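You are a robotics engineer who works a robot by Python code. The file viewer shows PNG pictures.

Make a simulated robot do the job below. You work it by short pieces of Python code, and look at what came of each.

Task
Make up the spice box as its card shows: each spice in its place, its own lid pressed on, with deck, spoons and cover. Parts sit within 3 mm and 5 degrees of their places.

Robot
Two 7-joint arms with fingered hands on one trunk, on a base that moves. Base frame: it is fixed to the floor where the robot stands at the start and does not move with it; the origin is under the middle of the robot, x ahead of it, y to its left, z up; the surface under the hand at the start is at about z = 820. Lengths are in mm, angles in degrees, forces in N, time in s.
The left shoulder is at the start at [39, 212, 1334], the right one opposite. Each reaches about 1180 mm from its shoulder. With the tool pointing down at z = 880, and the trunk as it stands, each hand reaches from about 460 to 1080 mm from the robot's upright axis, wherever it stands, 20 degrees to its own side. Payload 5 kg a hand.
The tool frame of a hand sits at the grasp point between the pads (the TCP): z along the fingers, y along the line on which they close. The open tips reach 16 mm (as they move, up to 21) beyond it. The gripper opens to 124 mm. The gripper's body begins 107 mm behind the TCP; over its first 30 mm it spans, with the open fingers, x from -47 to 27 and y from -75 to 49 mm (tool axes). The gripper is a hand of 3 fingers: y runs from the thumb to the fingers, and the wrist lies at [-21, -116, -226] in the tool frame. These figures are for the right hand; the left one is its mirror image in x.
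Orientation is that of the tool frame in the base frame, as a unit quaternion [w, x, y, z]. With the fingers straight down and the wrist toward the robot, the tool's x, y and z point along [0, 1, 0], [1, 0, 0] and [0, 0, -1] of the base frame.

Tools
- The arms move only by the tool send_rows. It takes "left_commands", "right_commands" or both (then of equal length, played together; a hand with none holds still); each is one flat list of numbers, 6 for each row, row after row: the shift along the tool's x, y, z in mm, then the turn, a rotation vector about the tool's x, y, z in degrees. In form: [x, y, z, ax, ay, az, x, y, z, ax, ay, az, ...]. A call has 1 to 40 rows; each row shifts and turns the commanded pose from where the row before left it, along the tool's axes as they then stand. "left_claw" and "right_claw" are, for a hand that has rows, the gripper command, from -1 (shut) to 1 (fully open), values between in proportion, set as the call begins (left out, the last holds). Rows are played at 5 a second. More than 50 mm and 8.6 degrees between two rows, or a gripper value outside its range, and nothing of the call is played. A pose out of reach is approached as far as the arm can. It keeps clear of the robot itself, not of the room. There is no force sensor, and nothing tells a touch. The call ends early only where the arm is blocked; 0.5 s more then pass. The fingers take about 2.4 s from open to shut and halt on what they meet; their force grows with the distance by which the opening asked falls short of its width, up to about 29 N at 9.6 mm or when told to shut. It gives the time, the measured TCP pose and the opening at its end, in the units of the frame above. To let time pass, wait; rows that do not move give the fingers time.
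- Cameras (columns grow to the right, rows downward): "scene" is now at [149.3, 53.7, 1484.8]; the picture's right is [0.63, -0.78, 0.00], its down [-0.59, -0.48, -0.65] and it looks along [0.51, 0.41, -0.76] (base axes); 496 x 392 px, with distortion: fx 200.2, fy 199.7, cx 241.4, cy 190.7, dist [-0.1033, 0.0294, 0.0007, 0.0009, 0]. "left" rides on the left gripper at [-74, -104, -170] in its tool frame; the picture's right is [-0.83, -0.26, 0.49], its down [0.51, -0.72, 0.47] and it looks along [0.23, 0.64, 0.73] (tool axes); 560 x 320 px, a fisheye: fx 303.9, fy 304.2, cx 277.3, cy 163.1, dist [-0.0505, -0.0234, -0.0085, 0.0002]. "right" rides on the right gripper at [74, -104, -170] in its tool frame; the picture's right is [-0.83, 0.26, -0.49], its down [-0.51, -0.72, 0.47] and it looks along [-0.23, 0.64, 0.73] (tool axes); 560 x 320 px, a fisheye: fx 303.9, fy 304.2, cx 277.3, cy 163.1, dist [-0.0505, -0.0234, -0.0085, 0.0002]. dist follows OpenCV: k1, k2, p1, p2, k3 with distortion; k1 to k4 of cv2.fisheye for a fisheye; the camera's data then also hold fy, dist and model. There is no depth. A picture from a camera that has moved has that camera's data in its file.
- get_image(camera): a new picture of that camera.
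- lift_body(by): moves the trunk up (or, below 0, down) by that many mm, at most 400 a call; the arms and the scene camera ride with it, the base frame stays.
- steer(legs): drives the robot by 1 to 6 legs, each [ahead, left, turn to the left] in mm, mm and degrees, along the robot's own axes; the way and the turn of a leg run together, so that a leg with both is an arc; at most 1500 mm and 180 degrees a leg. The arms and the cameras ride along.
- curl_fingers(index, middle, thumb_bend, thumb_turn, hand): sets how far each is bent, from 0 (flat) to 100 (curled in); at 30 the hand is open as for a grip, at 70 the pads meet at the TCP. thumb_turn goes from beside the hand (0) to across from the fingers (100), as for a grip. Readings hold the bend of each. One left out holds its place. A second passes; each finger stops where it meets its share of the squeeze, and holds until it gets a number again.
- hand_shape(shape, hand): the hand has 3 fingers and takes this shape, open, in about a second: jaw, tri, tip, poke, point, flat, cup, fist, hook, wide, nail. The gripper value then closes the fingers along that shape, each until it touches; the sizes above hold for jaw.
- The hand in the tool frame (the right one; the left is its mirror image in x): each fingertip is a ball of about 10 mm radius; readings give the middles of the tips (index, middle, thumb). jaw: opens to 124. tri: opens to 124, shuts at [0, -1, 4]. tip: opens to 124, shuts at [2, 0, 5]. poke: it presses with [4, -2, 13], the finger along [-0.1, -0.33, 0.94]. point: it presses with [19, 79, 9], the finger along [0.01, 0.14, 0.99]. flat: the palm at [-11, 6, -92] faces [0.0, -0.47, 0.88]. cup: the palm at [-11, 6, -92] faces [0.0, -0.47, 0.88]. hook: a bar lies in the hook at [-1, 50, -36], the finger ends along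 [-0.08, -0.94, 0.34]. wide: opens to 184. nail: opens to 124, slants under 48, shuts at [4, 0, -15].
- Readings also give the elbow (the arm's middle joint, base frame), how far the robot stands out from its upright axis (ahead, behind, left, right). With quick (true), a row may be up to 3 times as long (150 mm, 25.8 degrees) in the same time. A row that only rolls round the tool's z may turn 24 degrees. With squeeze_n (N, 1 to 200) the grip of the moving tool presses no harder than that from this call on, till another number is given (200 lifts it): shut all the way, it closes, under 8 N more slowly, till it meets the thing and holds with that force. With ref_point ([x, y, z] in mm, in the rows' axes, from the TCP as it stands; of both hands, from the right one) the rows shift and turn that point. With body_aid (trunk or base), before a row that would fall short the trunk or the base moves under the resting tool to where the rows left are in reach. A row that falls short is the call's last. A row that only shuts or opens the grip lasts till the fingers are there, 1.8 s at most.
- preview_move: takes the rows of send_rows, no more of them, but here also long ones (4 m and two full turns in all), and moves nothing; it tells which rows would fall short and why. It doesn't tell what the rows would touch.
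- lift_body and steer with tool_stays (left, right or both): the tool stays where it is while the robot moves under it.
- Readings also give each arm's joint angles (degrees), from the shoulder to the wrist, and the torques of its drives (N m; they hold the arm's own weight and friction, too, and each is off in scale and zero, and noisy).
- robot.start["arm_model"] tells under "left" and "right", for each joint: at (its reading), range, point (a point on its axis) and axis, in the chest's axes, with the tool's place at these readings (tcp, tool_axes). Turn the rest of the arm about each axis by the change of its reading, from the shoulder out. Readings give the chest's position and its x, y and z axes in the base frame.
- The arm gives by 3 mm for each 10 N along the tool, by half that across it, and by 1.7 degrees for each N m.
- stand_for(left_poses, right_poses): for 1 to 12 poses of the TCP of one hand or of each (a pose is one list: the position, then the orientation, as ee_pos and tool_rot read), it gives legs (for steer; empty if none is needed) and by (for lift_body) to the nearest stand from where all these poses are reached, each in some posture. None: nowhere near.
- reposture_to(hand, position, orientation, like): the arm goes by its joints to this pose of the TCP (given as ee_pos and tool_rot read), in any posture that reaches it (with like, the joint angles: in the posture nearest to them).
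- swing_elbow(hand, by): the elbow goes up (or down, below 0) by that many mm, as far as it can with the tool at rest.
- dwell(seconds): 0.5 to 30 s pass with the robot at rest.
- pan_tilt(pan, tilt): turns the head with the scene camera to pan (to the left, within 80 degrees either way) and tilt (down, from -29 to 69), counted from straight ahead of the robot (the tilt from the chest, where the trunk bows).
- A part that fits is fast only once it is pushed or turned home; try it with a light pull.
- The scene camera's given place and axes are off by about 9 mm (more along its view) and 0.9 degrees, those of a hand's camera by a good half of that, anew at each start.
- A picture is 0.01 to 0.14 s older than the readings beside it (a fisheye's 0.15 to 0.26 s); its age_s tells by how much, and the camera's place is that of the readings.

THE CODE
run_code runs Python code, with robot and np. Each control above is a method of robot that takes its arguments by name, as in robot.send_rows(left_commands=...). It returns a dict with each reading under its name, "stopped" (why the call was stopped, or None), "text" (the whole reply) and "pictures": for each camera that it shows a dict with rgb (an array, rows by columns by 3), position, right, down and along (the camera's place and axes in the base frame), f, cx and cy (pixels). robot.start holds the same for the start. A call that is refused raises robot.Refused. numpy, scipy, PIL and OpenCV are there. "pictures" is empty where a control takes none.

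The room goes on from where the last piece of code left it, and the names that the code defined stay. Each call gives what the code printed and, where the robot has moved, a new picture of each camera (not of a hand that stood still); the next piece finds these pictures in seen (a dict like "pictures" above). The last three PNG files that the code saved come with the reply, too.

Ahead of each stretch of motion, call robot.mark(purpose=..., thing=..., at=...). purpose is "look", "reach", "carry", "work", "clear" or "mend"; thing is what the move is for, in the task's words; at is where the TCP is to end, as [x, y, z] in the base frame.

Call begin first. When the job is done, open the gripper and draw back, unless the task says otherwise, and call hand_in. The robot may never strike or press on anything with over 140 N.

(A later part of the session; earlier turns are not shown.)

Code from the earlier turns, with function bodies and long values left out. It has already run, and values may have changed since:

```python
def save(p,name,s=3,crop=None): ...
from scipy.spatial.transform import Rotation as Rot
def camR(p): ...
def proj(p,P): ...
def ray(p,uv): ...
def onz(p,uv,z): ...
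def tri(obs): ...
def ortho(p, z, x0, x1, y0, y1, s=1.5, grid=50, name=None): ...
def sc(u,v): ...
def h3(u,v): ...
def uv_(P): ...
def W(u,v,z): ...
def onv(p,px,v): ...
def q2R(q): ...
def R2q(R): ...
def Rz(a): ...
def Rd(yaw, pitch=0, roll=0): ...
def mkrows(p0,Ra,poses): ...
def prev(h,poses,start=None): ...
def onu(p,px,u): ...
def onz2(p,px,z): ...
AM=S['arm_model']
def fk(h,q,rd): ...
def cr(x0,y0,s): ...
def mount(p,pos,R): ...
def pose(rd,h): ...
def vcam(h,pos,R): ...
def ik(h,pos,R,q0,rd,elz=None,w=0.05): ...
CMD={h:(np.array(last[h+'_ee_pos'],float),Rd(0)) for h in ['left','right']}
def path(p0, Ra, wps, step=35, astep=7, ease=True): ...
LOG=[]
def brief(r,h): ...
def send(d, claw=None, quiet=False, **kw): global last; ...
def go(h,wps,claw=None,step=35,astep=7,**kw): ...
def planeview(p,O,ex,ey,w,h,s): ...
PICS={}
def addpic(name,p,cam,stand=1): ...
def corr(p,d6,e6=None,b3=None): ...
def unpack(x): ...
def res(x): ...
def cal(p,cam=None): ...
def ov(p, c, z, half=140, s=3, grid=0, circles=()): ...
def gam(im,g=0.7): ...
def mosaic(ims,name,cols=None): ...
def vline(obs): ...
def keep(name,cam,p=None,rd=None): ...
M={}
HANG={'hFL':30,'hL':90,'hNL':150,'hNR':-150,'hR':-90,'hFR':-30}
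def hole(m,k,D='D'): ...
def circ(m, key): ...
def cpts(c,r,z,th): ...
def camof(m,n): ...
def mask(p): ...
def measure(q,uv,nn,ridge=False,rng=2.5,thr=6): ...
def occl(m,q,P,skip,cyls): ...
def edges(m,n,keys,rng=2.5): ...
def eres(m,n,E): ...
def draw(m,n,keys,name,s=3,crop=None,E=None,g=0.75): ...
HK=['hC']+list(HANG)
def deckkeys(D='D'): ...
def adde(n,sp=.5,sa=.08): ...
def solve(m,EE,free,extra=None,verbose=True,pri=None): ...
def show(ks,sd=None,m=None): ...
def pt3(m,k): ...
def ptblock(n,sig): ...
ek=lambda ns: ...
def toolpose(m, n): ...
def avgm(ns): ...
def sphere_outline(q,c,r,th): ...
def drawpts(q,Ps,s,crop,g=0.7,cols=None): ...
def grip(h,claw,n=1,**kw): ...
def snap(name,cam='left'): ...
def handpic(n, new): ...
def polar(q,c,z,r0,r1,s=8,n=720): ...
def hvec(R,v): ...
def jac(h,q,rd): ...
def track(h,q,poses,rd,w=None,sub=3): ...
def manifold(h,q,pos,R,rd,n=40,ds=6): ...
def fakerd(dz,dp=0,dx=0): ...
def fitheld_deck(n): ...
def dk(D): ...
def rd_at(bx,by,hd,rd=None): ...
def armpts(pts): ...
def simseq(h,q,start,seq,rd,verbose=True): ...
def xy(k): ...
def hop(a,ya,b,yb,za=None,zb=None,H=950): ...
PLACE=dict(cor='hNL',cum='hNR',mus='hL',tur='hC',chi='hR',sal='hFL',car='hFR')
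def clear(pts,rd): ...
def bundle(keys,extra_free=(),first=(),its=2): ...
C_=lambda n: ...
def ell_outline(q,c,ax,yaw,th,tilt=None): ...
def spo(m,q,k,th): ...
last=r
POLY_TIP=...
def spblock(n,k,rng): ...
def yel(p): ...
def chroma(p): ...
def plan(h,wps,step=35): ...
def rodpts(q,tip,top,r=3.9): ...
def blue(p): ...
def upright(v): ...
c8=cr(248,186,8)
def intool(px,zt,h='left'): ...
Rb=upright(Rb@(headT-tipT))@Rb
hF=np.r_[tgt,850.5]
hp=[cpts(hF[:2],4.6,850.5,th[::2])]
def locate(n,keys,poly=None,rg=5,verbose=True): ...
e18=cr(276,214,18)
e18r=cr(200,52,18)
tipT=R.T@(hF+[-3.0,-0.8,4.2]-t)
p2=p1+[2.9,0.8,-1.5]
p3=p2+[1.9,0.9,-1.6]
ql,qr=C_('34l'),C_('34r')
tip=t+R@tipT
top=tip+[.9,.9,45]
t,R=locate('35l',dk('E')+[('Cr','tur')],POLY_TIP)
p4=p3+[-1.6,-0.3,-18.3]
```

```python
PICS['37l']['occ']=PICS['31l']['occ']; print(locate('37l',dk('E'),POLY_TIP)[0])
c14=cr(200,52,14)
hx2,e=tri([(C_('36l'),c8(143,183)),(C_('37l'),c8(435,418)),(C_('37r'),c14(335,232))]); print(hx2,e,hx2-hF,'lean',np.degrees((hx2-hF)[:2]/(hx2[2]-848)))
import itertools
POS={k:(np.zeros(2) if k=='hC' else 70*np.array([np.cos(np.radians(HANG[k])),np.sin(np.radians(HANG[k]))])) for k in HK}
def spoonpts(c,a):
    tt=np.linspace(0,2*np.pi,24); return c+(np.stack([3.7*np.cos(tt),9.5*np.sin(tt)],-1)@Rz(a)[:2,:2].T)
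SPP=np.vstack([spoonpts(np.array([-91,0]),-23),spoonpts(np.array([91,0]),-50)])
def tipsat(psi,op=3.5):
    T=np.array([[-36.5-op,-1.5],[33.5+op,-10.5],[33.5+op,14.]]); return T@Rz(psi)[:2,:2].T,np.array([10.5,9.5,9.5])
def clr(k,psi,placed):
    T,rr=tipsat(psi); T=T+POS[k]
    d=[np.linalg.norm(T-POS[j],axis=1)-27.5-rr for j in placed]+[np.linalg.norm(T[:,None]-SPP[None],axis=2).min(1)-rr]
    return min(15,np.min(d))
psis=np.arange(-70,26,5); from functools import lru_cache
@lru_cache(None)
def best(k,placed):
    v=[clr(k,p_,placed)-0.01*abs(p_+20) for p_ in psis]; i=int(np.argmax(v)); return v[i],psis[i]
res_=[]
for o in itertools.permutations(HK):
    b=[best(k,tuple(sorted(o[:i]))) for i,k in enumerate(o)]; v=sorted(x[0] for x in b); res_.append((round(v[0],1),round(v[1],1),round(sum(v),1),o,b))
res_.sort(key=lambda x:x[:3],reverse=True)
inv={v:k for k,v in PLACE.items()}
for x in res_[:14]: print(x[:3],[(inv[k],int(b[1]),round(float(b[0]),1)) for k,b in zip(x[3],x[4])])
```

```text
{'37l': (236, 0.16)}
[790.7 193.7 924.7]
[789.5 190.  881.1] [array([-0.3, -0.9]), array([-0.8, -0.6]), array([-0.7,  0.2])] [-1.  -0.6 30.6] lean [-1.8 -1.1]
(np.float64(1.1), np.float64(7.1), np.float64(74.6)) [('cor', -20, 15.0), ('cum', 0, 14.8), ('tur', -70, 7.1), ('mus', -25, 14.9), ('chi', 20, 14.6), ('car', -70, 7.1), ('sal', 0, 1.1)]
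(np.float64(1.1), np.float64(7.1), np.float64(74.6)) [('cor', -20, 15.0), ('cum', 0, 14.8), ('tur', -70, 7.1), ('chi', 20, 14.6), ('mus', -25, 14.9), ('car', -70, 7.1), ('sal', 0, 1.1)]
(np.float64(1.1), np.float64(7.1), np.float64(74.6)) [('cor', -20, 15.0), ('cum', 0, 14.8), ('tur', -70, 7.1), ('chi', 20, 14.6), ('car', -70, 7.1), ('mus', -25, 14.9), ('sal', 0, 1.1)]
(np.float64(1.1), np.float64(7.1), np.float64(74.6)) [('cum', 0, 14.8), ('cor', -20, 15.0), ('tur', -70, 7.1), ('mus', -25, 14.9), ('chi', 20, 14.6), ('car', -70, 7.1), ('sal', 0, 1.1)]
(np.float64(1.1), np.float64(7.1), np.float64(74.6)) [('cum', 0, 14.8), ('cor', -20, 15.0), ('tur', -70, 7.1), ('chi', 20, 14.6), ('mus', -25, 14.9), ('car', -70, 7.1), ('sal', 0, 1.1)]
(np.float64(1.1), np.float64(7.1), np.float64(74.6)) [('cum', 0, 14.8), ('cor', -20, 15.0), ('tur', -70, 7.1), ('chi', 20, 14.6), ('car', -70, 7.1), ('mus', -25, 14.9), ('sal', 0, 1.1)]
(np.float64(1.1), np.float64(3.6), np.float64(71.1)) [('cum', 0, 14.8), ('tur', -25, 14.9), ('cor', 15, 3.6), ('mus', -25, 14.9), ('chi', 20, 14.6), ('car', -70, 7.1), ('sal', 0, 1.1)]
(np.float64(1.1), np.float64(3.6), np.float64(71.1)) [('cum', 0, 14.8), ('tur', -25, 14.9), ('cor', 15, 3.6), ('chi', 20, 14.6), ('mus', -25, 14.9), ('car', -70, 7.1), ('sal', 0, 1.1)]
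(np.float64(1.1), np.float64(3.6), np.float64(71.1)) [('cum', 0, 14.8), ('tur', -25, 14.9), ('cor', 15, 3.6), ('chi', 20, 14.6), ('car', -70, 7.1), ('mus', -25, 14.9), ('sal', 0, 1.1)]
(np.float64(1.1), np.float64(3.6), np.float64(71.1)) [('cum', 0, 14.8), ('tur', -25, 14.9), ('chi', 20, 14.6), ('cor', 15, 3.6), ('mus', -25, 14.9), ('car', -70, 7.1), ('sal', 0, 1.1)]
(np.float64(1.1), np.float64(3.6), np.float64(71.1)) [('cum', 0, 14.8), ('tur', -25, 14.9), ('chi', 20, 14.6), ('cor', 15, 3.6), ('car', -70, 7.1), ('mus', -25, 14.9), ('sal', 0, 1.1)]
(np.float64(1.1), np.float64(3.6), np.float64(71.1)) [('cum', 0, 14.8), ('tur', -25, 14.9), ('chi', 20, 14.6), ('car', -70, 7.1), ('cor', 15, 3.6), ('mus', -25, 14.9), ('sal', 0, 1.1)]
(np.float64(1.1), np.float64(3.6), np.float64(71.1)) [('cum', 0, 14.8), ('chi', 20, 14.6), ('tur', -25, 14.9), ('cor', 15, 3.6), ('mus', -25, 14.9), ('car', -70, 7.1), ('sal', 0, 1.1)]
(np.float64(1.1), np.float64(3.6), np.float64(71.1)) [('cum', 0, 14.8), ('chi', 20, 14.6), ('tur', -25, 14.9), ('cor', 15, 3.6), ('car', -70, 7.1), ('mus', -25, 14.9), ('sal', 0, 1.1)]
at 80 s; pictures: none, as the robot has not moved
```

```python
def trip(s_,yl,yc,psi,frm,H=935):
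    L=xy('L'+s_);C=xy('C'+s_);Hh=hole(M,PLACE[s_],'E'); yb=psi+M['Ea']
    return [('L'+s_,[(np.r_[frm[0],H],Rd(frm[1])),(np.r_[L,H],Rd(yl)),(np.r_[L,838],Rd(yl))]),
            ('C'+s_,[(np.r_[L,H-10],Rd(yl)),(np.r_[C,H-10],Rd(yc)),(np.r_[C,878],Rd(yc))]),
            (PLACE[s_],[(np.r_[C,960],Rd(yc)),(np.r_[Hh,960],Rd(yb)),(np.r_[Hh,890],Rd(yb))])],(Hh,yb)
def simall(spec,vb=True):
    frm=(CMD['left'][0][:2],np.degrees(np.arctan2(CMD['left'][1][1,1],CMD['left'][1][0,1]))); sq=[]
    for a_ in spec:
        t_,frm=trip(*a_,frm); sq+=t_
    return simseq('left',np.array(last['left_joint angles']),CMD['left'],sq,last,vb)
for yl in (30,45,60):
    print(yl); simall([('cor',yl,-5,-20),('cum',yl,yl+15,0)])
```

```text
30
Lcor   [-19.  76.   4.  88.  49. -34.  46.] [ 302.  775. 1256.] {'lsh': 53, 'rsh': 263, 'wall': 80, 'tab': 73, 'body': 171, 'jl': 24} j 4
Ccor   [-72. 157.  42.  95.  41. -40. 104.] [ 700.  383. 1411.] {'lsh': 56, 'rsh': 219, 'wall': 76, 'tab': 153, 'body': 210, 'jl': -10} j 2
hNL    [-72. 151.  40. 129.  22. -64. 121.] [ 691.  434. 1406.] {'lsh': 211, 'rsh': 219, 'wall': 412, 'tab': 166, 'body': 154, 'jl': -9} j 2
Lcum   [-39. 102. -11.  77.  31.  -3.  96.] [ 413.  756. 1405.] {'lsh': 83, 'rsh': 323, 'wall': 30, 'tab': 113, 'body': 154, 'jl': -3} j 2
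Ccum   [ 12. 103. -53. 110.  23. -36. 112.] [ 340.  775. 1449.] {'lsh': 70, 'rsh': 683, 'wall': 30, 'tab': 153, 'body': 284, 'jl': 30} j 4
hNR    [  37.   25.  -61.  123.    1. -103.   72.] [483. 435. 983.] {'lsh': 58, 'rsh': 247, 'wall': 83, 'tab': 45, 'body': 100, 'jl': 3} j 6
45
Lcor   [-14.  77.  -2.  90.  39. -44.  68.] [ 313.  773. 1255.] {'lsh': 61, 'rsh': 263, 'wall': 80, 'tab': 73, 'body': 171, 'jl': 24} j 4
Ccor   [-71. 158.  40.  95.  40. -39. 106.] [ 701.  374. 1419.] {'lsh': 67, 'rsh': 219, 'wall': 76, 'tab': 153, 'body': 207, 'jl': -11} j 2
hNL    [-71. 152.  39. 129.  22. -63. 122.] [ 692.  425. 1415.] {'lsh': 212, 'rsh': 219, 'wall': 421, 'tab': 166, 'body': 154, 'jl': -10} j 2
Lcum   [-36.  99.  -7.  81.  42. -18.  92.] [ 397.  763. 1394.] {'lsh': 86, 'rsh': 323, 'wall': 59, 'tab': 113, 'body': 154, 'jl': -4} j 2
Ccum   [  6. 101. -45. 111.  30. -48. 119.] [ 352.  773. 1438.] {'lsh': 78, 'rsh': 683, 'wall': 59, 'tab': 153, 'body': 286, 'jl': 29} j 4
hNR    [  37.   24.  -60.  123.    1. -103.   72.] [481. 434. 981.] {'lsh': 66, 'rsh': 247, 'wall': 85, 'tab': 44, 'body': 99, 'jl': 3} j 6
60
Lcor   [ -7.  69.  -0.  91.  32. -60.  76.] [ 307.  756. 1199.] {'lsh': 68, 'rsh': 263, 'wall': 89, 'tab': 73, 'body': 171, 'jl': 23} j 4
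Ccor   [ 47.  26. -48.  95.  20. -74.  42.] [ 547.  438. 1035.] {'lsh': 78, 'rsh': 219, 'wall': 84, 'tab': 67, 'body': 157, 'jl': 30} j 4
hNL    [ 31.  37. -53. 129.  12. -86.  53.] [ 448.  540. 1008.] {'lsh': 145, 'rsh': 219, 'wall': 321, 'tab': 75, 'body': 127, 'jl': 9} j 4
Lcum   [-16.  85.  -9.  82.  44. -40.  84.] [ 336.  779. 1313.] {'lsh': 89, 'rsh': 323, 'wall': 71, 'tab': 87, 'body': 132, 'jl': 7} j 4
Ccum   [ -7. 101. -30. 111.  38. -58. 127.] [ 373.  768. 1431.] {'lsh': 89, 'rsh': 683, 'wall': 74, 'tab': 153, 'body': 285, 'jl': 29} j 4
hNR    [-74. 165.  46. 123.  39. -76. 138.] [ 706.  314. 1403.] {'lsh': 79, 'rsh': 247, 'wall': 98, 'tab': 167, 'body': 142, 'jl': -18} j 2
at 80 s; pictures: none, as the robot has not moved
```

```python
def swung(q,pose_,dz,h='left'):
    pts,t,R=fk(h,q,last); q2,a_,e=ik(h,t,R,np.array(q),last,pts[3,2]+dz,w=0.001); return q2
def simall(spec,q=None,vb=True,start=None):
    start=start or CMD['left']
    frm=(start[0][:2],np.degrees(np.arctan2(start[1][1,1],start[1][0,1]))); sq=[]
    for a_ in spec:
        t_,frm=trip(*a_,frm); sq+=t_
    return simseq('left',np.array(last['left_joint angles']) if q is None else q,start,sq,last,vb)
for dz in (-45,-70):
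    q=swung(last['left_joint angles'],None,dz); print('swing',dz,q)
    simall([('cor',45,-5,-20),('cum',45,65,0),('tur',-10,-10,-65),('mus',-10,-10,-25),('chi',0,10,15),('car',0,-60,-70),('sal',65,10,0)],q)
```

```text
swing -45 [ 32.7  25.4 -32.8 111.9  27.5 -74.2  14. ]
Lcor   [ -4.  49.  21.  90.  29. -62.  37.] [ 267.  683. 1064.] {'lsh': 1, 'rsh': 263, 'wall': 143, 'tab': 52, 'body': 134, 'jl': 24} j 4
Ccor   [ 40.  19. -37.  95.  14. -77.  33.] [510. 397. 991.] {'lsh': 1, 'rsh': 219, 'wall': 144, 'tab': 41, 'body': 119, 'jl': 30} j 4
hNL    [ 21.  29. -40. 129.   7. -88.  41.] [384. 498. 955.] {'lsh': 120, 'rsh': 219, 'wall': 362, 'tab': 43, 'body': 102, 'jl': 9} j 4
Lcum   [-14.  62.  19.  81.  44. -48.  38.] [ 261.  745. 1160.] {'lsh': -20, 'rsh': 323, 'wall': 59, 'tab': 101, 'body': 107, 'jl': 7} j 4
Ccum   [-25.  54.  26. 111.  23. -76.  73.] [ 189.  730. 1131.] {'lsh': -62, 'rsh': 683, 'wall': 59, 'tab': 153, 'body': 246, 'jl': 29} j 4
hNR    [  34.   23.  -58.  123.   -1. -103.   69.] [464. 427. 968.] {'lsh': -50, 'rsh': 247, 'wall': 113, 'tab': 43, 'body': 93, 'jl': 3} j 6
Ltur   [ 48.  30. -46.  83.  30. -61.  28.] [ 553.  472. 1055.] {'lsh': 191, 'rsh': 231, 'wall': 372, 'tab': 47, 'body': 98, 'jl': 6} j 6
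Ctur   [ 53.  17. -52.  84.  21. -71.  38.] [ 581.  359. 1049.] {'lsh': 215, 'rsh': 139, 'wall': 377, 'tab': 79, 'body': 138, 'jl': 39} j 6
hC     [ 43.  39. -53. 114.  48. -64.   3.] [ 511.  542. 1057.] {'lsh': 179, 'rsh': 139, 'wall': 319, 'tab': 91, 'body': 144, 'jl': 25} j 4
Lmus   [ 60.  11. -50.  58.  26. -57.  27.] [ 612.  298. 1084.] {'lsh': 187, 'rsh': 146, 'wall': 318, 'tab': 96, 'body': 131, 'jl': 26} j 4
Cmus   [ 31.  50. -39. 116.  30. -66.  38.] [ 439.  631. 1078.] {'lsh': 134, 'rsh': 146, 'wall': 224, 'tab': 93, 'body': 138, 'jl': 24} j 4
hL     [ 33.  41. -47. 124.  21. -77.  44.] [ 456.  568. 1032.] {'lsh': 143, 'rsh': 332, 'wall': 222, 'tab': 101, 'body': 186, 'jl': 15} j 4
Lchi   [ 20.  51. -40. 124.  16. -70.  55.] [ 386.  649. 1064.] {'lsh': 97, 'rsh': 332, 'wall': 202, 'tab': 98, 'body': 191, 'jl': 12} j 4
Cchi   [ 42.  30. -44. 101.  14. -81.  54.] [ 517.  480. 1025.] {'lsh': 107, 'rsh': 269, 'wall': 203, 'tab': 68, 'body': 165, 'jl': 12} j 4
hR     [  39.   15.  -56.  111.   -4. -109.   77.] [492. 355. 972.] {'lsh': 197, 'rsh': 159, 'wall': 380, 'tab': 35, 'body': 92, 'jl': -1} j 6
Lcar   [ 24.  57. -34. 109.  31. -57.  42.] [ 405.  679. 1113.] {'lsh': 121, 'rsh': 159, 'wall': 163, 'tab': 34, 'body': 94, 'jl': 1} j 6
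Ccar   [ 67.  24. -48.  44.  81. -64. -58.] [ 647.  399. 1154.] {'lsh': 131, 'rsh': 400, 'wall': 165, 'tab': 144, 'body': 188, 'jl': 28} j 4
hFR    [ 51.  35. -57. 103.  56. -61.  -6.] [ 558.  498. 1075.] {'lsh': 211, 'rsh': 248, 'wall': 356, 'tab': 105, 'body': 191, 'jl': 36} j 4
Lsal   [  9. 100. -55. 103.  28. -41. 124.] [ 344.  777. 1428.] {'lsh': 62, 'rsh': 248, 'wall': 83, 'tab': 113, 'body': 198, 'jl': 14} j 4
Csal   [ 12.  68. -38. 135.  15. -71.  74.] [ 354.  734. 1173.] {'lsh': 66, 'rsh': 522, 'wall': 83, 'tab': 155, 'body': 206, 'jl': 4} j 4
hFL    [ 39.  31. -51. 115.  10. -92.  64.] [ 501.  483. 1014.] {'lsh': 114, 'rsh': 241, 'wall': 115, 'tab': 64, 'body': 160, 'jl': 2} j 4
swing -70 [ 29.2  19.8 -26.6 111.9  24.9 -77.3   7.6]
Lcor   [  2.  40.  27.  90.  24. -67.  26.] [ 279.  629. 1011.] {'lsh': 12, 'rsh': 263, 'wall': 158, 'tab': 54, 'body': 106, 'jl': 24} j 4
Ccor   [ 36.  14. -29.  95.  10. -79.  26.] [484. 361. 968.] {'lsh': 15, 'rsh': 219, 'wall': 158, 'tab': 36, 'body': 90, 'jl': 28} j 6
hNL    [ 16.  22. -33. 129.   4. -89.  32.] [338. 458. 926.] {'lsh': 94, 'rsh': 219, 'wall': 403, 'tab': 35, 'body': 76, 'jl': 9} j 4
Lcum   [ -4.  49.  29.  81.  35. -58.  23.] [ 264.  687. 1069.] {'lsh': -54, 'rsh': 323, 'wall': 59, 'tab': 98, 'body': 82, 'jl': 7} j 4
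Ccum   [-13.  39.  31. 111.  15. -82.  55.] [ 187.  644. 1023.] {'lsh': -79, 'rsh': 683, 'wall': 59, 'tab': 131, 'body': 189, 'jl': 27} j 6
hNR    [  25.   16.  -48.  123.   -9. -102.   57.] [398. 391. 928.] {'lsh': -72, 'rsh': 247, 'wall': 194, 'tab': 72, 'body': 58, 'jl': 3} j 6
Ltur   [ 42.  24. -34.  83.  25. -65.  19.] [ 526.  435. 1014.] {'lsh': 182, 'rsh': 231, 'wall': 417, 'tab': 49, 'body': 65, 'jl': 7} j 6
Ctur   [ 47.  12. -41.  84.  15. -73.  30.] [ 547.  326. 1013.] {'lsh': 210, 'rsh': 139, 'wall': 418, 'tab': 46, 'body': 106, 'jl': 34} j 2
hC     [ 34.  32. -41. 114.  45. -72.  -5.] [ 468.  506. 1001.] {'lsh': 161, 'rsh': 139, 'wall': 355, 'tab': 51, 'body': 112, 'jl': 25} j 4
Lmus   [ 56.   7. -38.  58.  18. -59.  20.] [ 591.  272. 1060.] {'lsh': 170, 'rsh': 146, 'wall': 357, 'tab': 54, 'body': 110, 'jl': 26} j 4
Cmus   [ 21.  40. -24. 116.  27. -72.  26.] [ 397.  581. 1008.] {'lsh': 103, 'rsh': 146, 'wall': 277, 'tab': 54, 'body': 116, 'jl': 24} j 4
hL     [ 23.  32. -35. 124.  17. -81.  32.] [403. 523. 975.] {'lsh': 113, 'rsh': 332, 'wall': 276, 'tab': 84, 'body': 148, 'jl': 15} j 4
Lchi   [ 10.  40. -25. 124.  14. -74.  41.] [325. 598. 995.] {'lsh': 54, 'rsh': 332, 'wall': 258, 'tab': 82, 'body': 151, 'jl': 12} j 4
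Cchi   [ 35.  23. -32. 101.   8. -83.  44.] [480. 435. 980.] {'lsh': 63, 'rsh': 269, 'wall': 258, 'tab': 48, 'body': 126, 'jl': 12} j 4
hR     [  31.    9.  -47.  111.  -14. -107.   66.] [435. 320. 938.] {'lsh': 192, 'rsh': 159, 'wall': 427, 'tab': 39, 'body': 48, 'jl': 0} j 6
Lcar   [ 16.  46. -18. 109.  29. -63.  29.] [ 365.  633. 1038.] {'lsh': 79, 'rsh': 159, 'wall': 210, 'tab': 55, 'body': 50, 'jl': 2} j 6
Ccar   [ 65.  21. -38.  44.  73. -68. -59.] [ 641.  384. 1138.] {'lsh': 87, 'rsh': 400, 'wall': 212, 'tab': 110, 'body': 179, 'jl': 28} j 4
hFR    [ 43.  30. -46. 103.  52. -68. -11.] [ 526.  471. 1029.] {'lsh': 197, 'rsh': 248, 'wall': 386, 'tab': 67, 'body': 164, 'jl': 36} j 4
Lsal   [-34.  56.  30. 103.  26. -63.  72.] [ 160.  743. 1164.] {'lsh': -31, 'rsh': 248, 'wall': 85, 'tab': 76, 'body': 170, 'jl': 14} j 4
Csal   [  3.  61. -25. 135.  15. -73.  65.] [ 317.  719. 1126.] {'lsh': -16, 'rsh': 522, 'wall': 89, 'tab': 155, 'body': 206, 'jl': 4} j 4
hFL    [ 36.  28. -46. 115.   7. -92.  59.] [480. 467. 992.] {'lsh': 65, 'rsh': 241, 'wall': 129, 'tab': 56, 'body': 143, 'jl': 2} j 4
at 80 s; pictures: none, as the robot has not moved
```

```python
AMN={h:dict(at=np.array(AM[h]['at']),pt=np.array(AM[h]['point']),ax=np.array(AM[h]['axis'])/np.linalg.norm(AM[h]['axis'],axis=1,keepdims=True),tcp=np.array(AM[h]['tcp']),Rt=np.array(AM[h]['tool_axes']).T) for h in AM}
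for h in AMN:
    K=np.array([[[0,-a[2],a[1]],[a[2],0,-a[0]],[-a[1],a[0],0]] for a in AMN[h]['ax']]); AMN[h]['K']=K; AMN[h]['K2']=K@K
def jac(h,q,rd):
    m=AMN[h]; R=np.array(rd['chest axes']).T; t=np.array(rd['chest position'],float); a=np.radians(q-m['at'])
    Rs_=np.eye(3)+np.sin(a)[:,None,None]*m['K']+(1-np.cos(a))[:,None,None]*m['K2']; pts=np.empty((7,3)); axs=np.empty((7,3))
    for i in range(7):
        pts[i]=R@m['pt'][i]+t; axs[i]=R@m['ax'][i]; R=R@Rs_[i]; t=pts[i]-R@m['pt'][i]
    tcp=R@m['tcp']+t
    return np.vstack([np.cross(axs,(tcp-pts)/1000).T,axs.T]),tcp,R@m['Rt'],pts
def fast(q,start,wps,rd=None,h='left',ds=25):
    rd=rd or last; p0,Ra=start; q=np.array(q,float); lo,hi=np.array(AM[h]['range']).T; cl={'jl':1e9,'q2':0}; marks=[]
    for w in wps:
        p1,Rb_=np.asarray(w[0],float),w[1]; rv=Rot.from_matrix(Rb_@Ra.T).as_rotvec(); n=max(1,int(np.ceil(max(np.linalg.norm(p1-p0)/ds,np.degrees(np.linalg.norm(rv))/5))))
        Rs_=Rot.from_rotvec(rv*np.arange(1,n+1)[:,None]/n).as_matrix()@Ra
        for i in range(n):
            J,t,R,pts=jac(h,q,rd); E=Rs_[i]@R.T
            e=np.r_[(p0+(p1-p0)*(i+1)/n-t)/1000,.5*np.array([E[2,1]-E[1,2],E[0,2]-E[2,0],E[1,0]-E[0,1]])]
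            q=q+np.degrees(J.T@np.linalg.solve(J@J.T+1e-6*np.eye(6),e))
            cl['jl']=min(cl['jl'],np.minimum(q-lo,hi-q).min()); cl['q2']=max(cl['q2'],q[1])
            if i%2==0 or i==n-1:
                for k,v in clear(pts,rd).items(): cl[k]=min(cl.get(k,1e9),v)
        p0,Ra=p1,Rb_; marks.append(np.r_[uv_(pts[3]),pts[3,2]].round())
    return q,{k:int(v) for k,v in cl.items()},marks
qn=np.array(last['left_joint angles'])
L=xy('Lcor');C=xy('Ccor');Hh=hole(M,'hNL','E')
for dz in (0,-20):
  qs=swung(qn,None,dz) if dz else qn
  for yl in (45,55,65):
    for via,ym in [((750,560,950),15),((750,560,950),35),((760,560,935),0)]:
        wps=[(via,Rd(ym)),(np.r_[L,925],Rd(yl)),(np.r_[L,838],Rd(yl)),(np.r_[L+[5,-10],925],Rd(yl)),((750,560,935),Rd(yl*.55)),(np.r_[C,915],Rd(-5)),(np.r_[C,878],Rd(-5)),(np.r_[C,960],Rd(-5)),(np.r_[Hh,960],Rd(-9)),(np.r_[Hh,890],Rd(-9))]
        q,cl,mk=fast(qs,CMD['left'],wps); print(dz,yl,via,ym,cl,mk[2],mk[-1],q.round())
```

```text
0 45 (750, 560, 950) 15 {'jl': 9, 'q2': 72, 'lsh': 40, 'rsh': 219, 'wall': 91, 'tab': 59, 'body': 124} [ 281.  758. 1194.] [443. 529. 999.] [ 29.  35. -50. 129.  10. -86.  51.]
0 45 (750, 560, 950) 35 {'jl': 9, 'q2': 65, 'lsh': 14, 'rsh': 219, 'wall': 106, 'tab': 53, 'body': 119} [ 272.  742. 1156.] [431. 521. 988.] [ 27.  34. -47. 129.  10. -87.  49.]
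0 45 (760, 560, 935) 0 {'jl': 9, 'q2': 85, 'lsh': 62, 'rsh': 219, 'wall': 81, 'tab': 68, 'body': 130} [ 296.  772. 1239.] [ 459.  538. 1014.] [ 32.  37. -53. 129.  11. -86.  54.]
0 55 (750, 560, 950) 15 {'jl': 9, 'q2': 70, 'lsh': 37, 'rsh': 219, 'wall': 97, 'tab': 60, 'body': 124} [ 288.  751. 1178.] [ 445.  530. 1000.] [ 29.  36. -50. 129.  11. -86.  51.]
0 55 (750, 560, 950) 35 {'jl': 9, 'q2': 63, 'lsh': 16, 'rsh': 219, 'wall': 114, 'tab': 53, 'body': 120} [ 280.  733. 1140.] [433. 522. 989.] [ 27.  34. -48. 129.  10. -87.  49.]
0 55 (760, 560, 935) 0 {'jl': 9, 'q2': 78, 'lsh': 67, 'rsh': 219, 'wall': 85, 'tab': 66, 'body': 128} [ 300.  765. 1219.] [ 454.  536. 1010.] [ 31.  37. -52. 129.  11. -86.  53.]
0 65 (750, 560, 950) 15 {'jl': 9, 'q2': 68, 'lsh': 39, 'rsh': 219, 'wall': 105, 'tab': 61, 'body': 125} [ 298.  741. 1161.] [ 446.  531. 1002.] [ 29.  36. -51. 129.  11. -86.  51.]
0 65 (750, 560, 950) 35 {'jl': 9, 'q2': 61, 'lsh': 26, 'rsh': 219, 'wall': 123, 'tab': 54, 'body': 121} [ 291.  723. 1126.] [435. 524. 991.] [ 27.  34. -48. 129.  10. -87.  49.]
0 65 (760, 560, 935) 0 {'jl': 9, 'q2': 73, 'lsh': 61, 'rsh': 219, 'wall': 92, 'tab': 66, 'body': 128} [ 307.  755. 1196.] [ 455.  536. 1010.] [ 31.  37. -52. 129.  11. -86.  53.]
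-20 45 (750, 560, 950) 15 {'jl': 9, 'q2': 59, 'lsh': 1, 'rsh': 219, 'wall': 124, 'tab': 47, 'body': 113} [ 267.  722. 1118.] [416. 511. 975.] [ 25.  32. -45. 129.   9. -87.  46.]
-20 45 (750, 560, 950) 35 {'jl': 9, 'q2': 56, 'lsh': 0, 'rsh': 219, 'wall': 137, 'tab': 44, 'body': 109} [ 266.  709. 1098.] [407. 504. 967.] [ 23.  31. -43. 129.   8. -88.  44.]
-20 45 (760, 560, 935) 0 {'jl': 9, 'q2': 64, 'lsh': 6, 'rsh': 219, 'wall': 114, 'tab': 50, 'body': 117} [ 269.  733. 1138.] [425. 517. 982.] [ 26.  33. -46. 129.   9. -87.  47.]
-20 55 (750, 560, 950) 15 {'jl': 9, 'q2': 58, 'lsh': 9, 'rsh': 219, 'wall': 133, 'tab': 47, 'body': 114} [ 276.  712. 1105.] [418. 512. 977.] [ 25.  32. -45. 129.   9. -87.  46.]
-20 55 (750, 560, 950) 35 {'jl': 9, 'q2': 55, 'lsh': 9, 'rsh': 219, 'wall': 147, 'tab': 44, 'body': 110} [ 275.  698. 1085.] [408. 505. 968.] [ 23.  31. -43. 129.   8. -88.  44.]
-20 55 (760, 560, 935) 0 {'jl': 9, 'q2': 62, 'lsh': 12, 'rsh': 219, 'wall': 122, 'tab': 51, 'body': 117} [ 277.  724. 1123.] [426. 518. 984.] [ 26.  33. -46. 129.   9. -87.  48.]
-20 65 (750, 560, 950) 15 {'jl': 9, 'q2': 57, 'lsh': 21, 'rsh': 219, 'wall': 143, 'tab': 48, 'body': 115} [ 288.  702. 1093.] [420. 514. 979.] [ 25.  33. -45. 129.   9. -87.  46.]
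-20 65 (750, 560, 950) 35 {'jl': 9, 'q2': 53, 'lsh': 21, 'rsh': 219, 'wall': 157, 'tab': 45, 'body': 111} [ 288.  687. 1073.] [410. 506. 970.] [ 24.  31. -43. 129.   8. -88.  44.]
-20 65 (760, 560, 935) 0 {'jl': 9, 'q2': 61, 'lsh': 23, 'rsh': 219, 'wall': 131, 'tab': 51, 'body': 118} [ 289.  714. 1110.] [428. 519. 985.] [ 26.  34. -47. 129.   9. -87.  48.]
at 80 s; pictures: none, as the robot has not moved
```

```python
robot.mark(purpose="reach",thing="coriander lid",at=[645,918,838])
r=robot.hand_shape(shape='tri',hand='left'); last=r; print(r['left_fingertips'],r['left_bend'],r['left_gripper_width'])
RL=Rd(60)
r=go('left',[((762,560,938),Rd(3)),(np.r_[L+[8,-30],925],Rd(56)),(np.r_[L,885],RL,22)],claw=0.18,step=38)
snap('38l');snap('38s','scene')
save(gam(PICS['38l']['rgb']),'a.png',4,(150,60,500,320))
```

```text
[[-10.4, 67.5, 5.2], [13.2, 66.2, 4.9], [-0.4, -71.2, 3.3]] [31.0, 33.0, 33.0, 97.0] 115.6
left t 86.0 stop None pos [645.5 917.4 884. ] err [ 1.  -0.6 -1. ] rot [-0.1 -0.2  0.1] w 73.1 elbow uvz [ 300.  765. 1214.]
   q [-12.3, 70.7, 8.3, 94.7, 34.1, -63.3, 74.4] tips [[-12.4, 45.9, 4.3], [11.8, 46.0, 4.9], [0.4, -46.9, 4.2]] bend [46.0, 47.0, 46.0, 99.0] base [146.1, 143.7, -0.1] chest [140.8, 144.2, 1373.5]
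at 86 s; pictures: scene, left, a.png
```

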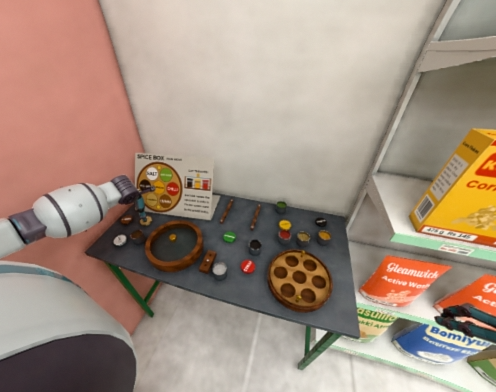

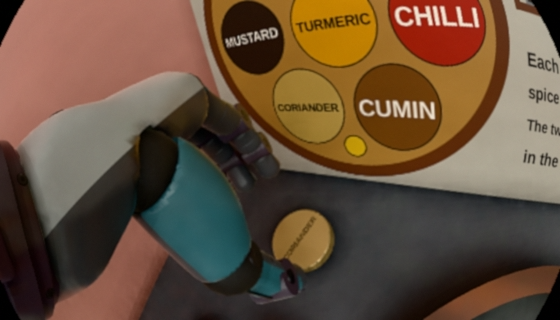

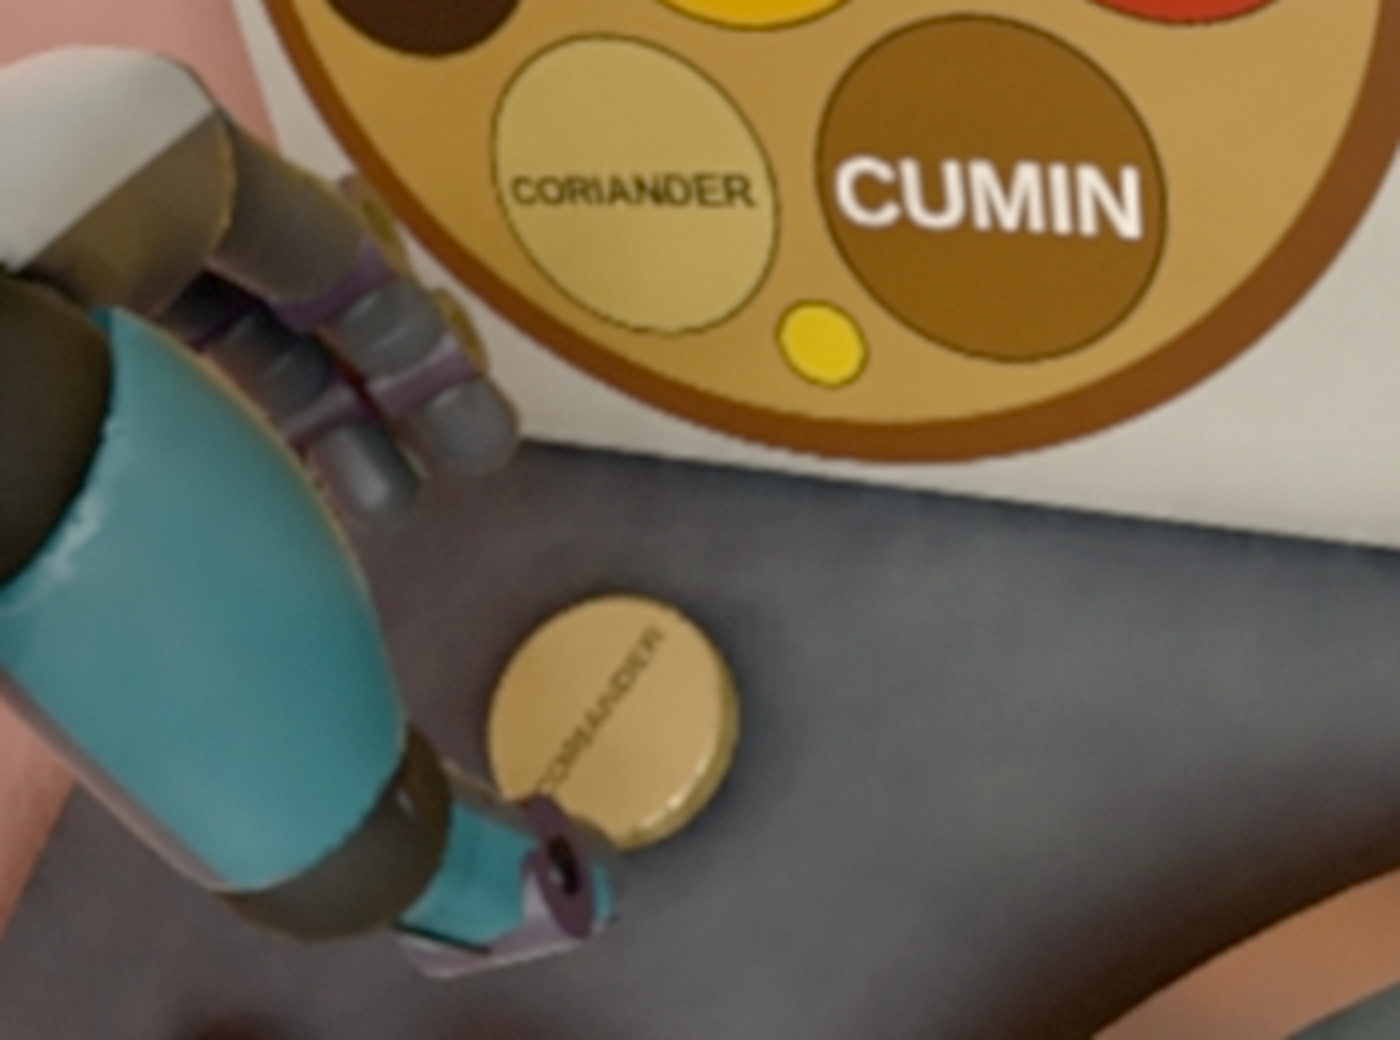

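```python
POLY_TRI=[(0,0),(60,0),(160,68),(200,68),(240,98),(262,128),(284,160),(280,180),(255,197),(250,225),(262,250),(290,256),(308,272),(306,298),(255,308),(205,297),(130,230),(60,320),(0,320)]
def fitlid(n,z0,sz=1.0,poly=POLY_TRI,x0=(0,0),rgs=(6,3,1.5),free_r=False,tilt=False,keys=(('Lt','h'),('Lb','h')),verbose=True):
    hn=n+'h'; p=handpic(n,hn); p['poly']=poly; m=dict(M); m.update(Lhx=x0[0],Lhy=x0[1],Lz=z0,Lr=LG['r'],Lrb=LG['rb'],Tz=z0-LG['h'])
    for i in range(6): m[hn+'e'+str(i)]=0.
    ex=[lambda mm:np.array([(mm['Lz']-mm['Tz']-LG['h'])/(3 if free_r else .02)])]
    fr=['Lhx','Lhy','Lz','Tz']+(['Lr','Lrb'] if free_r else [])+([hn+'e3',hn+'e4'] if tilt else [])
    for rg in rgs:
        E=edges(m,hn,list(keys),rg); sd=solve(m,{hn:E},fr,ex,verbose=verbose and rg==rgs[-1],pri={'Lz':(z0,sz),'Lr':(LG['r'],1),'Lrb':(LG['rb'],1),hn+'e3':(0,3),hn+'e4':(0,3)})
    if verbose: show(fr,sd,m)
    return m,E
LG=dict(r=27.0,rb=27.3,h=8.5)
m,E=fitlid('38l',-46.8,1.0,free_r=True)
m,E=fitlid('38l',-46.8,1.0)
draw(m,'38lh',[('Lt','h'),('Lb','h')],'a.png',12,(255,195,350,290),E)
```

```text
{'38lh': (55, 0.16)}
Lhx=-1.66±0.62  Lhy=-0.51±0.37  Lz=-46.85±0.99  Tz=-48.01±1.64  Lr=26.71±0.30  Lrb=27.21±0.37
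{'38lh': (54, 0.24)}
Lhx=-2.56±0.31  Lhy=-0.85±0.19  Lz=-46.17±0.56  Tz=-54.67±0.56
at 86 s; pictures: a.png
```

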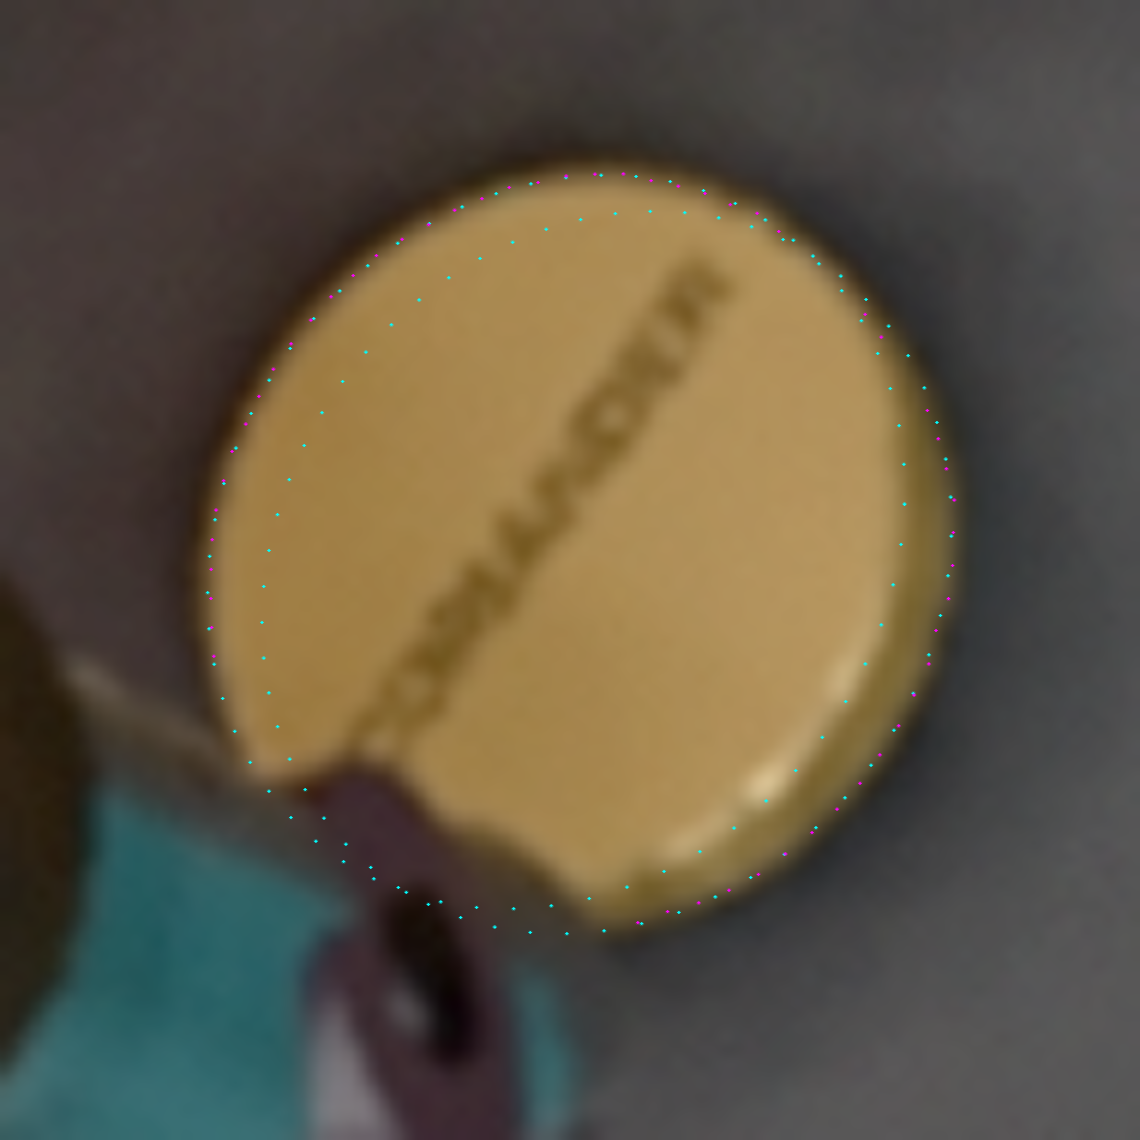

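```python
pc,Rc=CMD['left']
g=pc+hvec(Rc,[m['Lhx']-1.0,m['Lhy'],0]); g[2]=837.5
r=go('left',[(g+[0,0,24],Rc,12),(g+[0,0,6],Rc,9),(g,Rc,3)])
snap('39l'); m,E=fitlid('39l',0.5,1.5,x0=(1,0)); print(toolpose(M,'39l')[0],r['left_joint torques'],LOG[-2]['left_joint torques'])
draw(m,'39lh',[('Lt','h'),('Lb','h')],'a.png',8,(210,140,350,310),E)
```

```text
left t 87.6 stop None pos [643.9 914.6 836.7] err [ 0.5  0.2 -0.8] rot [-0.1 -0.2 -0.1] w 73.1 elbow uvz [ 300.  749. 1182.]
   q [-7.5, 66.9, 2.5, 91.6, 30.2, -61.2, 74.5] tips [[-12.4, 45.9, 4.3], [11.8, 46.0, 4.9], [0.4, -46.9, 4.2]] bend [46.0, 47.0, 46.0, 99.0] base [146.1, 143.7, -0.1] chest [141.0, 144.5, 1373.4]
{'39lh': (31, 0.15)}
Lhx=1.77±0.67  Lhy=0.39±0.29  Lz=0.72±1.14  Tz=-7.78±1.14
[645.3 914.8 836.4] [11.47, 25.69, 16.84, 3.31, -0.87, 0.61, 0.22] [10.88, 25.58, 17.7, 2.79, -0.93, 0.67, 0.42]
at 88 s; pictures: scene, left, a.png
```

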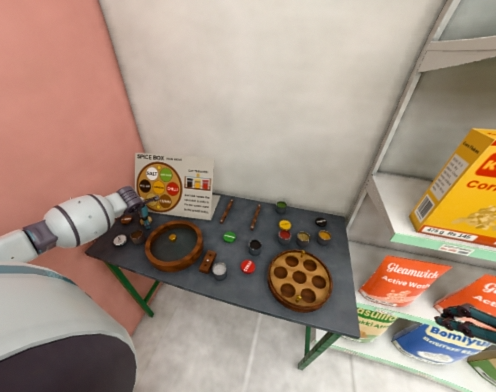

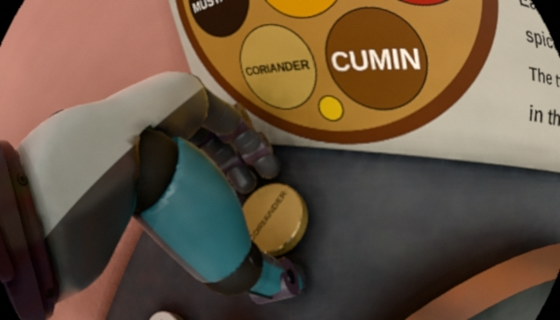

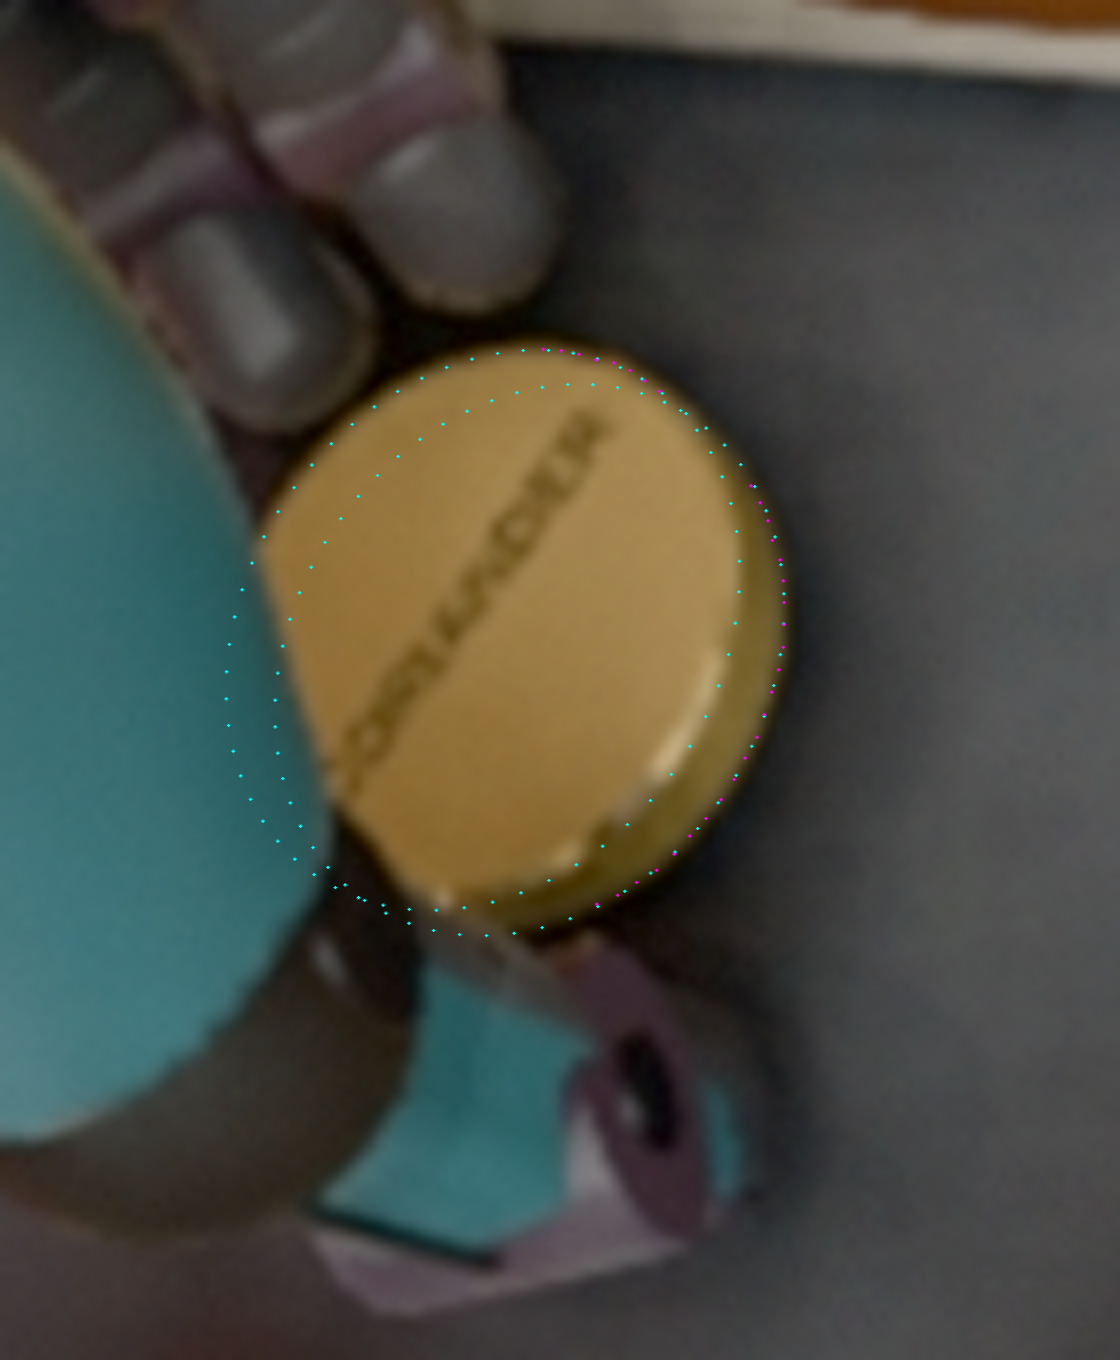

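```python
g=g+hvec(Rc,[0.6,0.3,0]); g[2]=835.2
r=go('left',[(g,Rc,3)])
r=grip('left',-1,squeeze_n=25)
snap('40l')
POLY_HOLD=[(0,0),(60,0),(160,68),(200,68),(240,98),(262,128),(286,168),(282,184),(268,186),(252,197),(243,205),(252,235),(265,243),(288,243),(303,258),(303,290),(255,300),(205,292),(130,230),(60,320),(0,320)]
m,E=fitlid('40l',3,1.5,x0=(1,0),poly=POLY_HOLD); print(toolpose(M,'40l')[0])
draw(m,'40lh',[('Lt','h'),('Lb','h')],'a.png',8,(210,140,350,310),E)
```

```text
left t 88.0 stop None pos [644.1 914.8 836.4] err [ 0.6 -0.3  1.2] rot [-0.1 -0.2 -0.1] w 73.1 elbow uvz [ 301.  752. 1180.]
   q [-7.5, 66.9, 2.5, 91.5, 30.0, -61.1, 74.5] tips [[-12.4, 45.9, 4.3], [11.8, 46.0, 4.9], [0.4, -46.9, 4.2]] bend [46.0, 47.0, 46.0, 99.0] base [146.1, 143.7, -0.1] chest [140.9, 144.4, 1373.4]
left t 88.9 stop None pos [644.  913.8 836. ] err [ 0.5 -1.3  0.8] rot [-0.2 -0.2 -0.1] w 57.2 elbow uvz [ 301.  752. 1180.]
   q [-7.5, 66.9, 2.5, 91.6, 30.2, -61.2, 74.4] tips [[-12.3, 37.1, 4.4], [11.4, 36.0, 5.2], [0.4, -40.6, 3.7]] bend [52.0, 53.0, 51.0, 100.0] base [146.1, 143.7, -0.1] chest [140.8, 144.1, 1373.4]
{'40lh': (24, 0.22)}
Lhx=0.06±0.81  Lhy=0.39±0.35  Lz=2.56±1.36  Tz=-5.94±1.36
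[644.9 914.1 836. ]
at 89 s; pictures: scene, left, a.png
```

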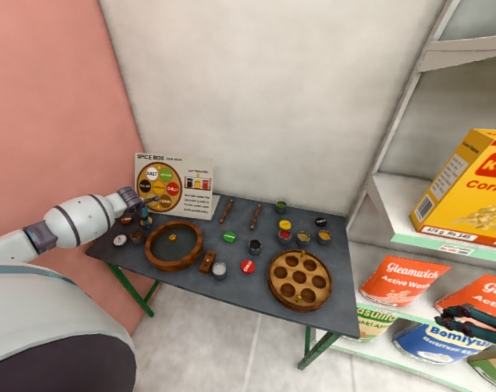

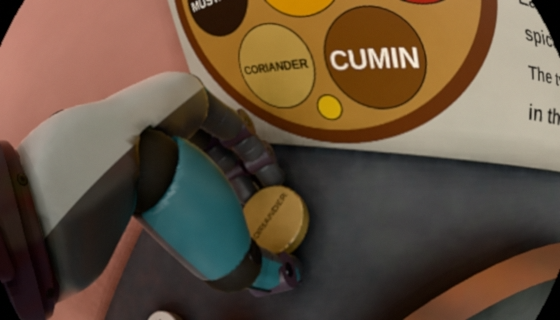

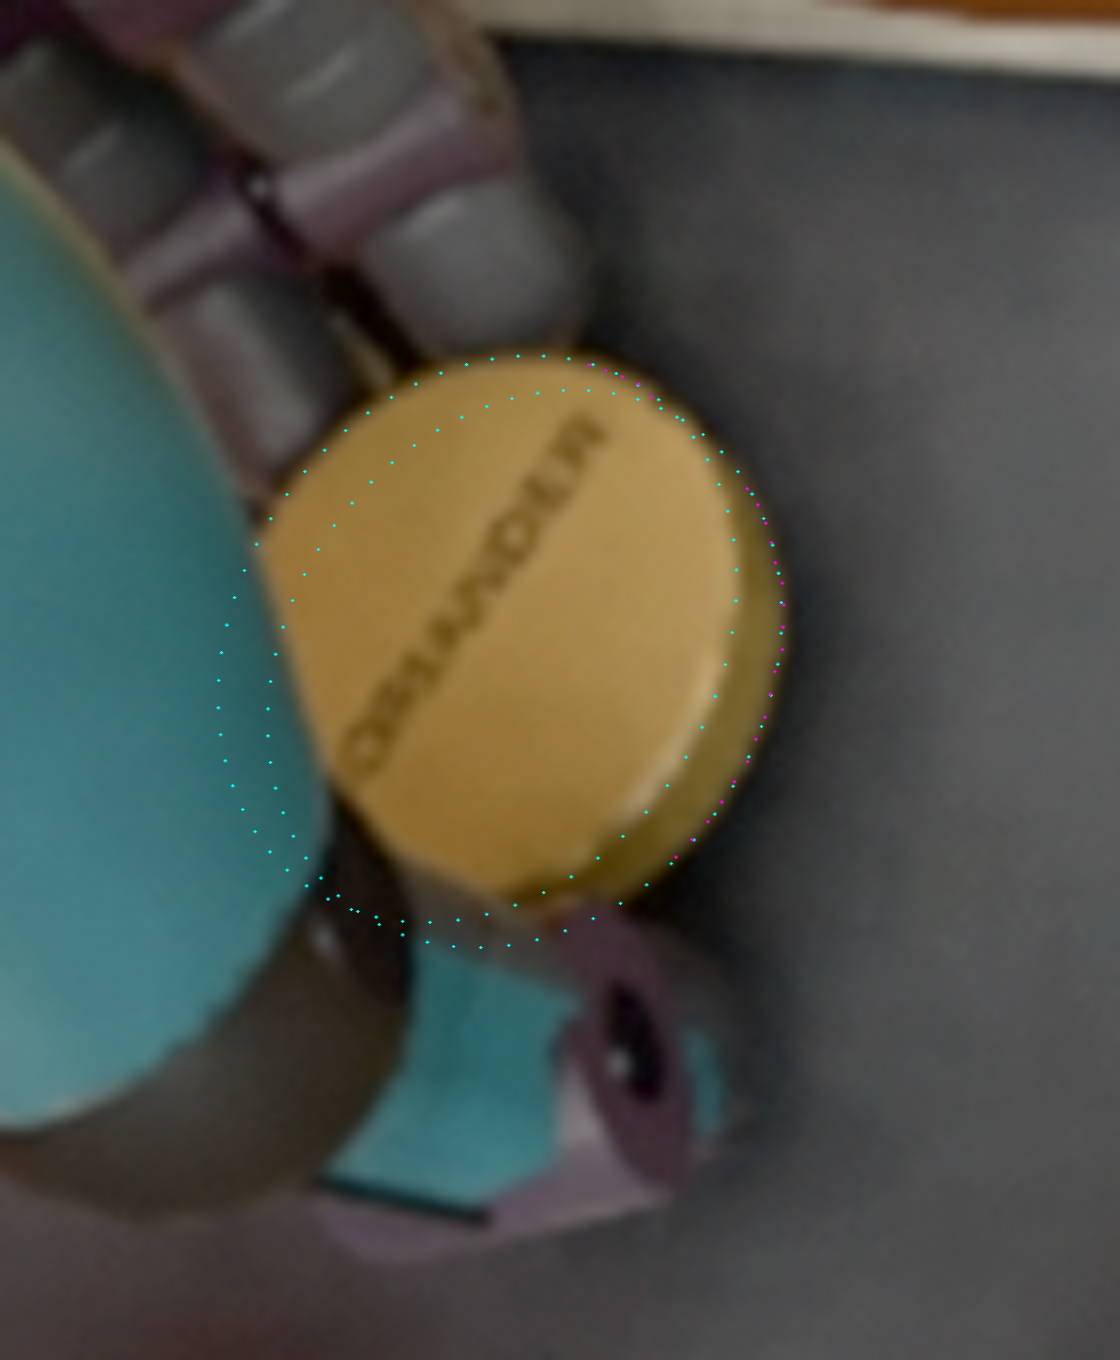

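```python
C=xy('Ccor')
robot.mark(purpose="carry",thing="coriander lid",at=[float(C[0]),float(C[1]),878])
r=go('left',[(g+[0,0,14],Rc,7),(g+[0,-3,45],Rc,16)])
snap('41l')
POLY_HOLD=[(0,0),(60,0),(160,68),(200,68),(240,98),(258,122),(262,150),(240,190),(243,205),(252,235),(265,246),(288,248),(303,258),(303,290),(255,300),(205,292),(130,230),(60,320),(0,320)]
m,E=fitlid('41l',2,1.5,x0=(0,0.3),poly=POLY_HOLD,rgs=(3,1.5))
draw(m,'41lh',[('Lt','h'),('Lb','h')],'a.png',8,(210,140,350,310),E)
```

```text
left t 90.4 stop None pos [643.9 910.7 879.3] err [ 0.4 -1.4 -0.9] rot [ 0.1 -0.3 -0.1] w 41.6 elbow uvz [ 299.  761. 1209.]
   q [-11.9, 70.1, 7.5, 95.3, 33.1, -63.7, 75.2] tips [[-13.8, 29.0, 4.1], [13.4, 29.9, 4.2], [-0.4, -36.6, 2.6]] bend [57.0, 58.0, 57.0, 100.0] base [146.1, 143.6, -0.1] chest [138.9, 143.6, 1374.3]
{'41lh': (44, 0.22)}
Lhx=-2.80±0.56  Lhy=0.49±0.22  Lz=1.93±0.82  Tz=-6.57±0.82
at 90 s; pictures: scene, left, a.png
```

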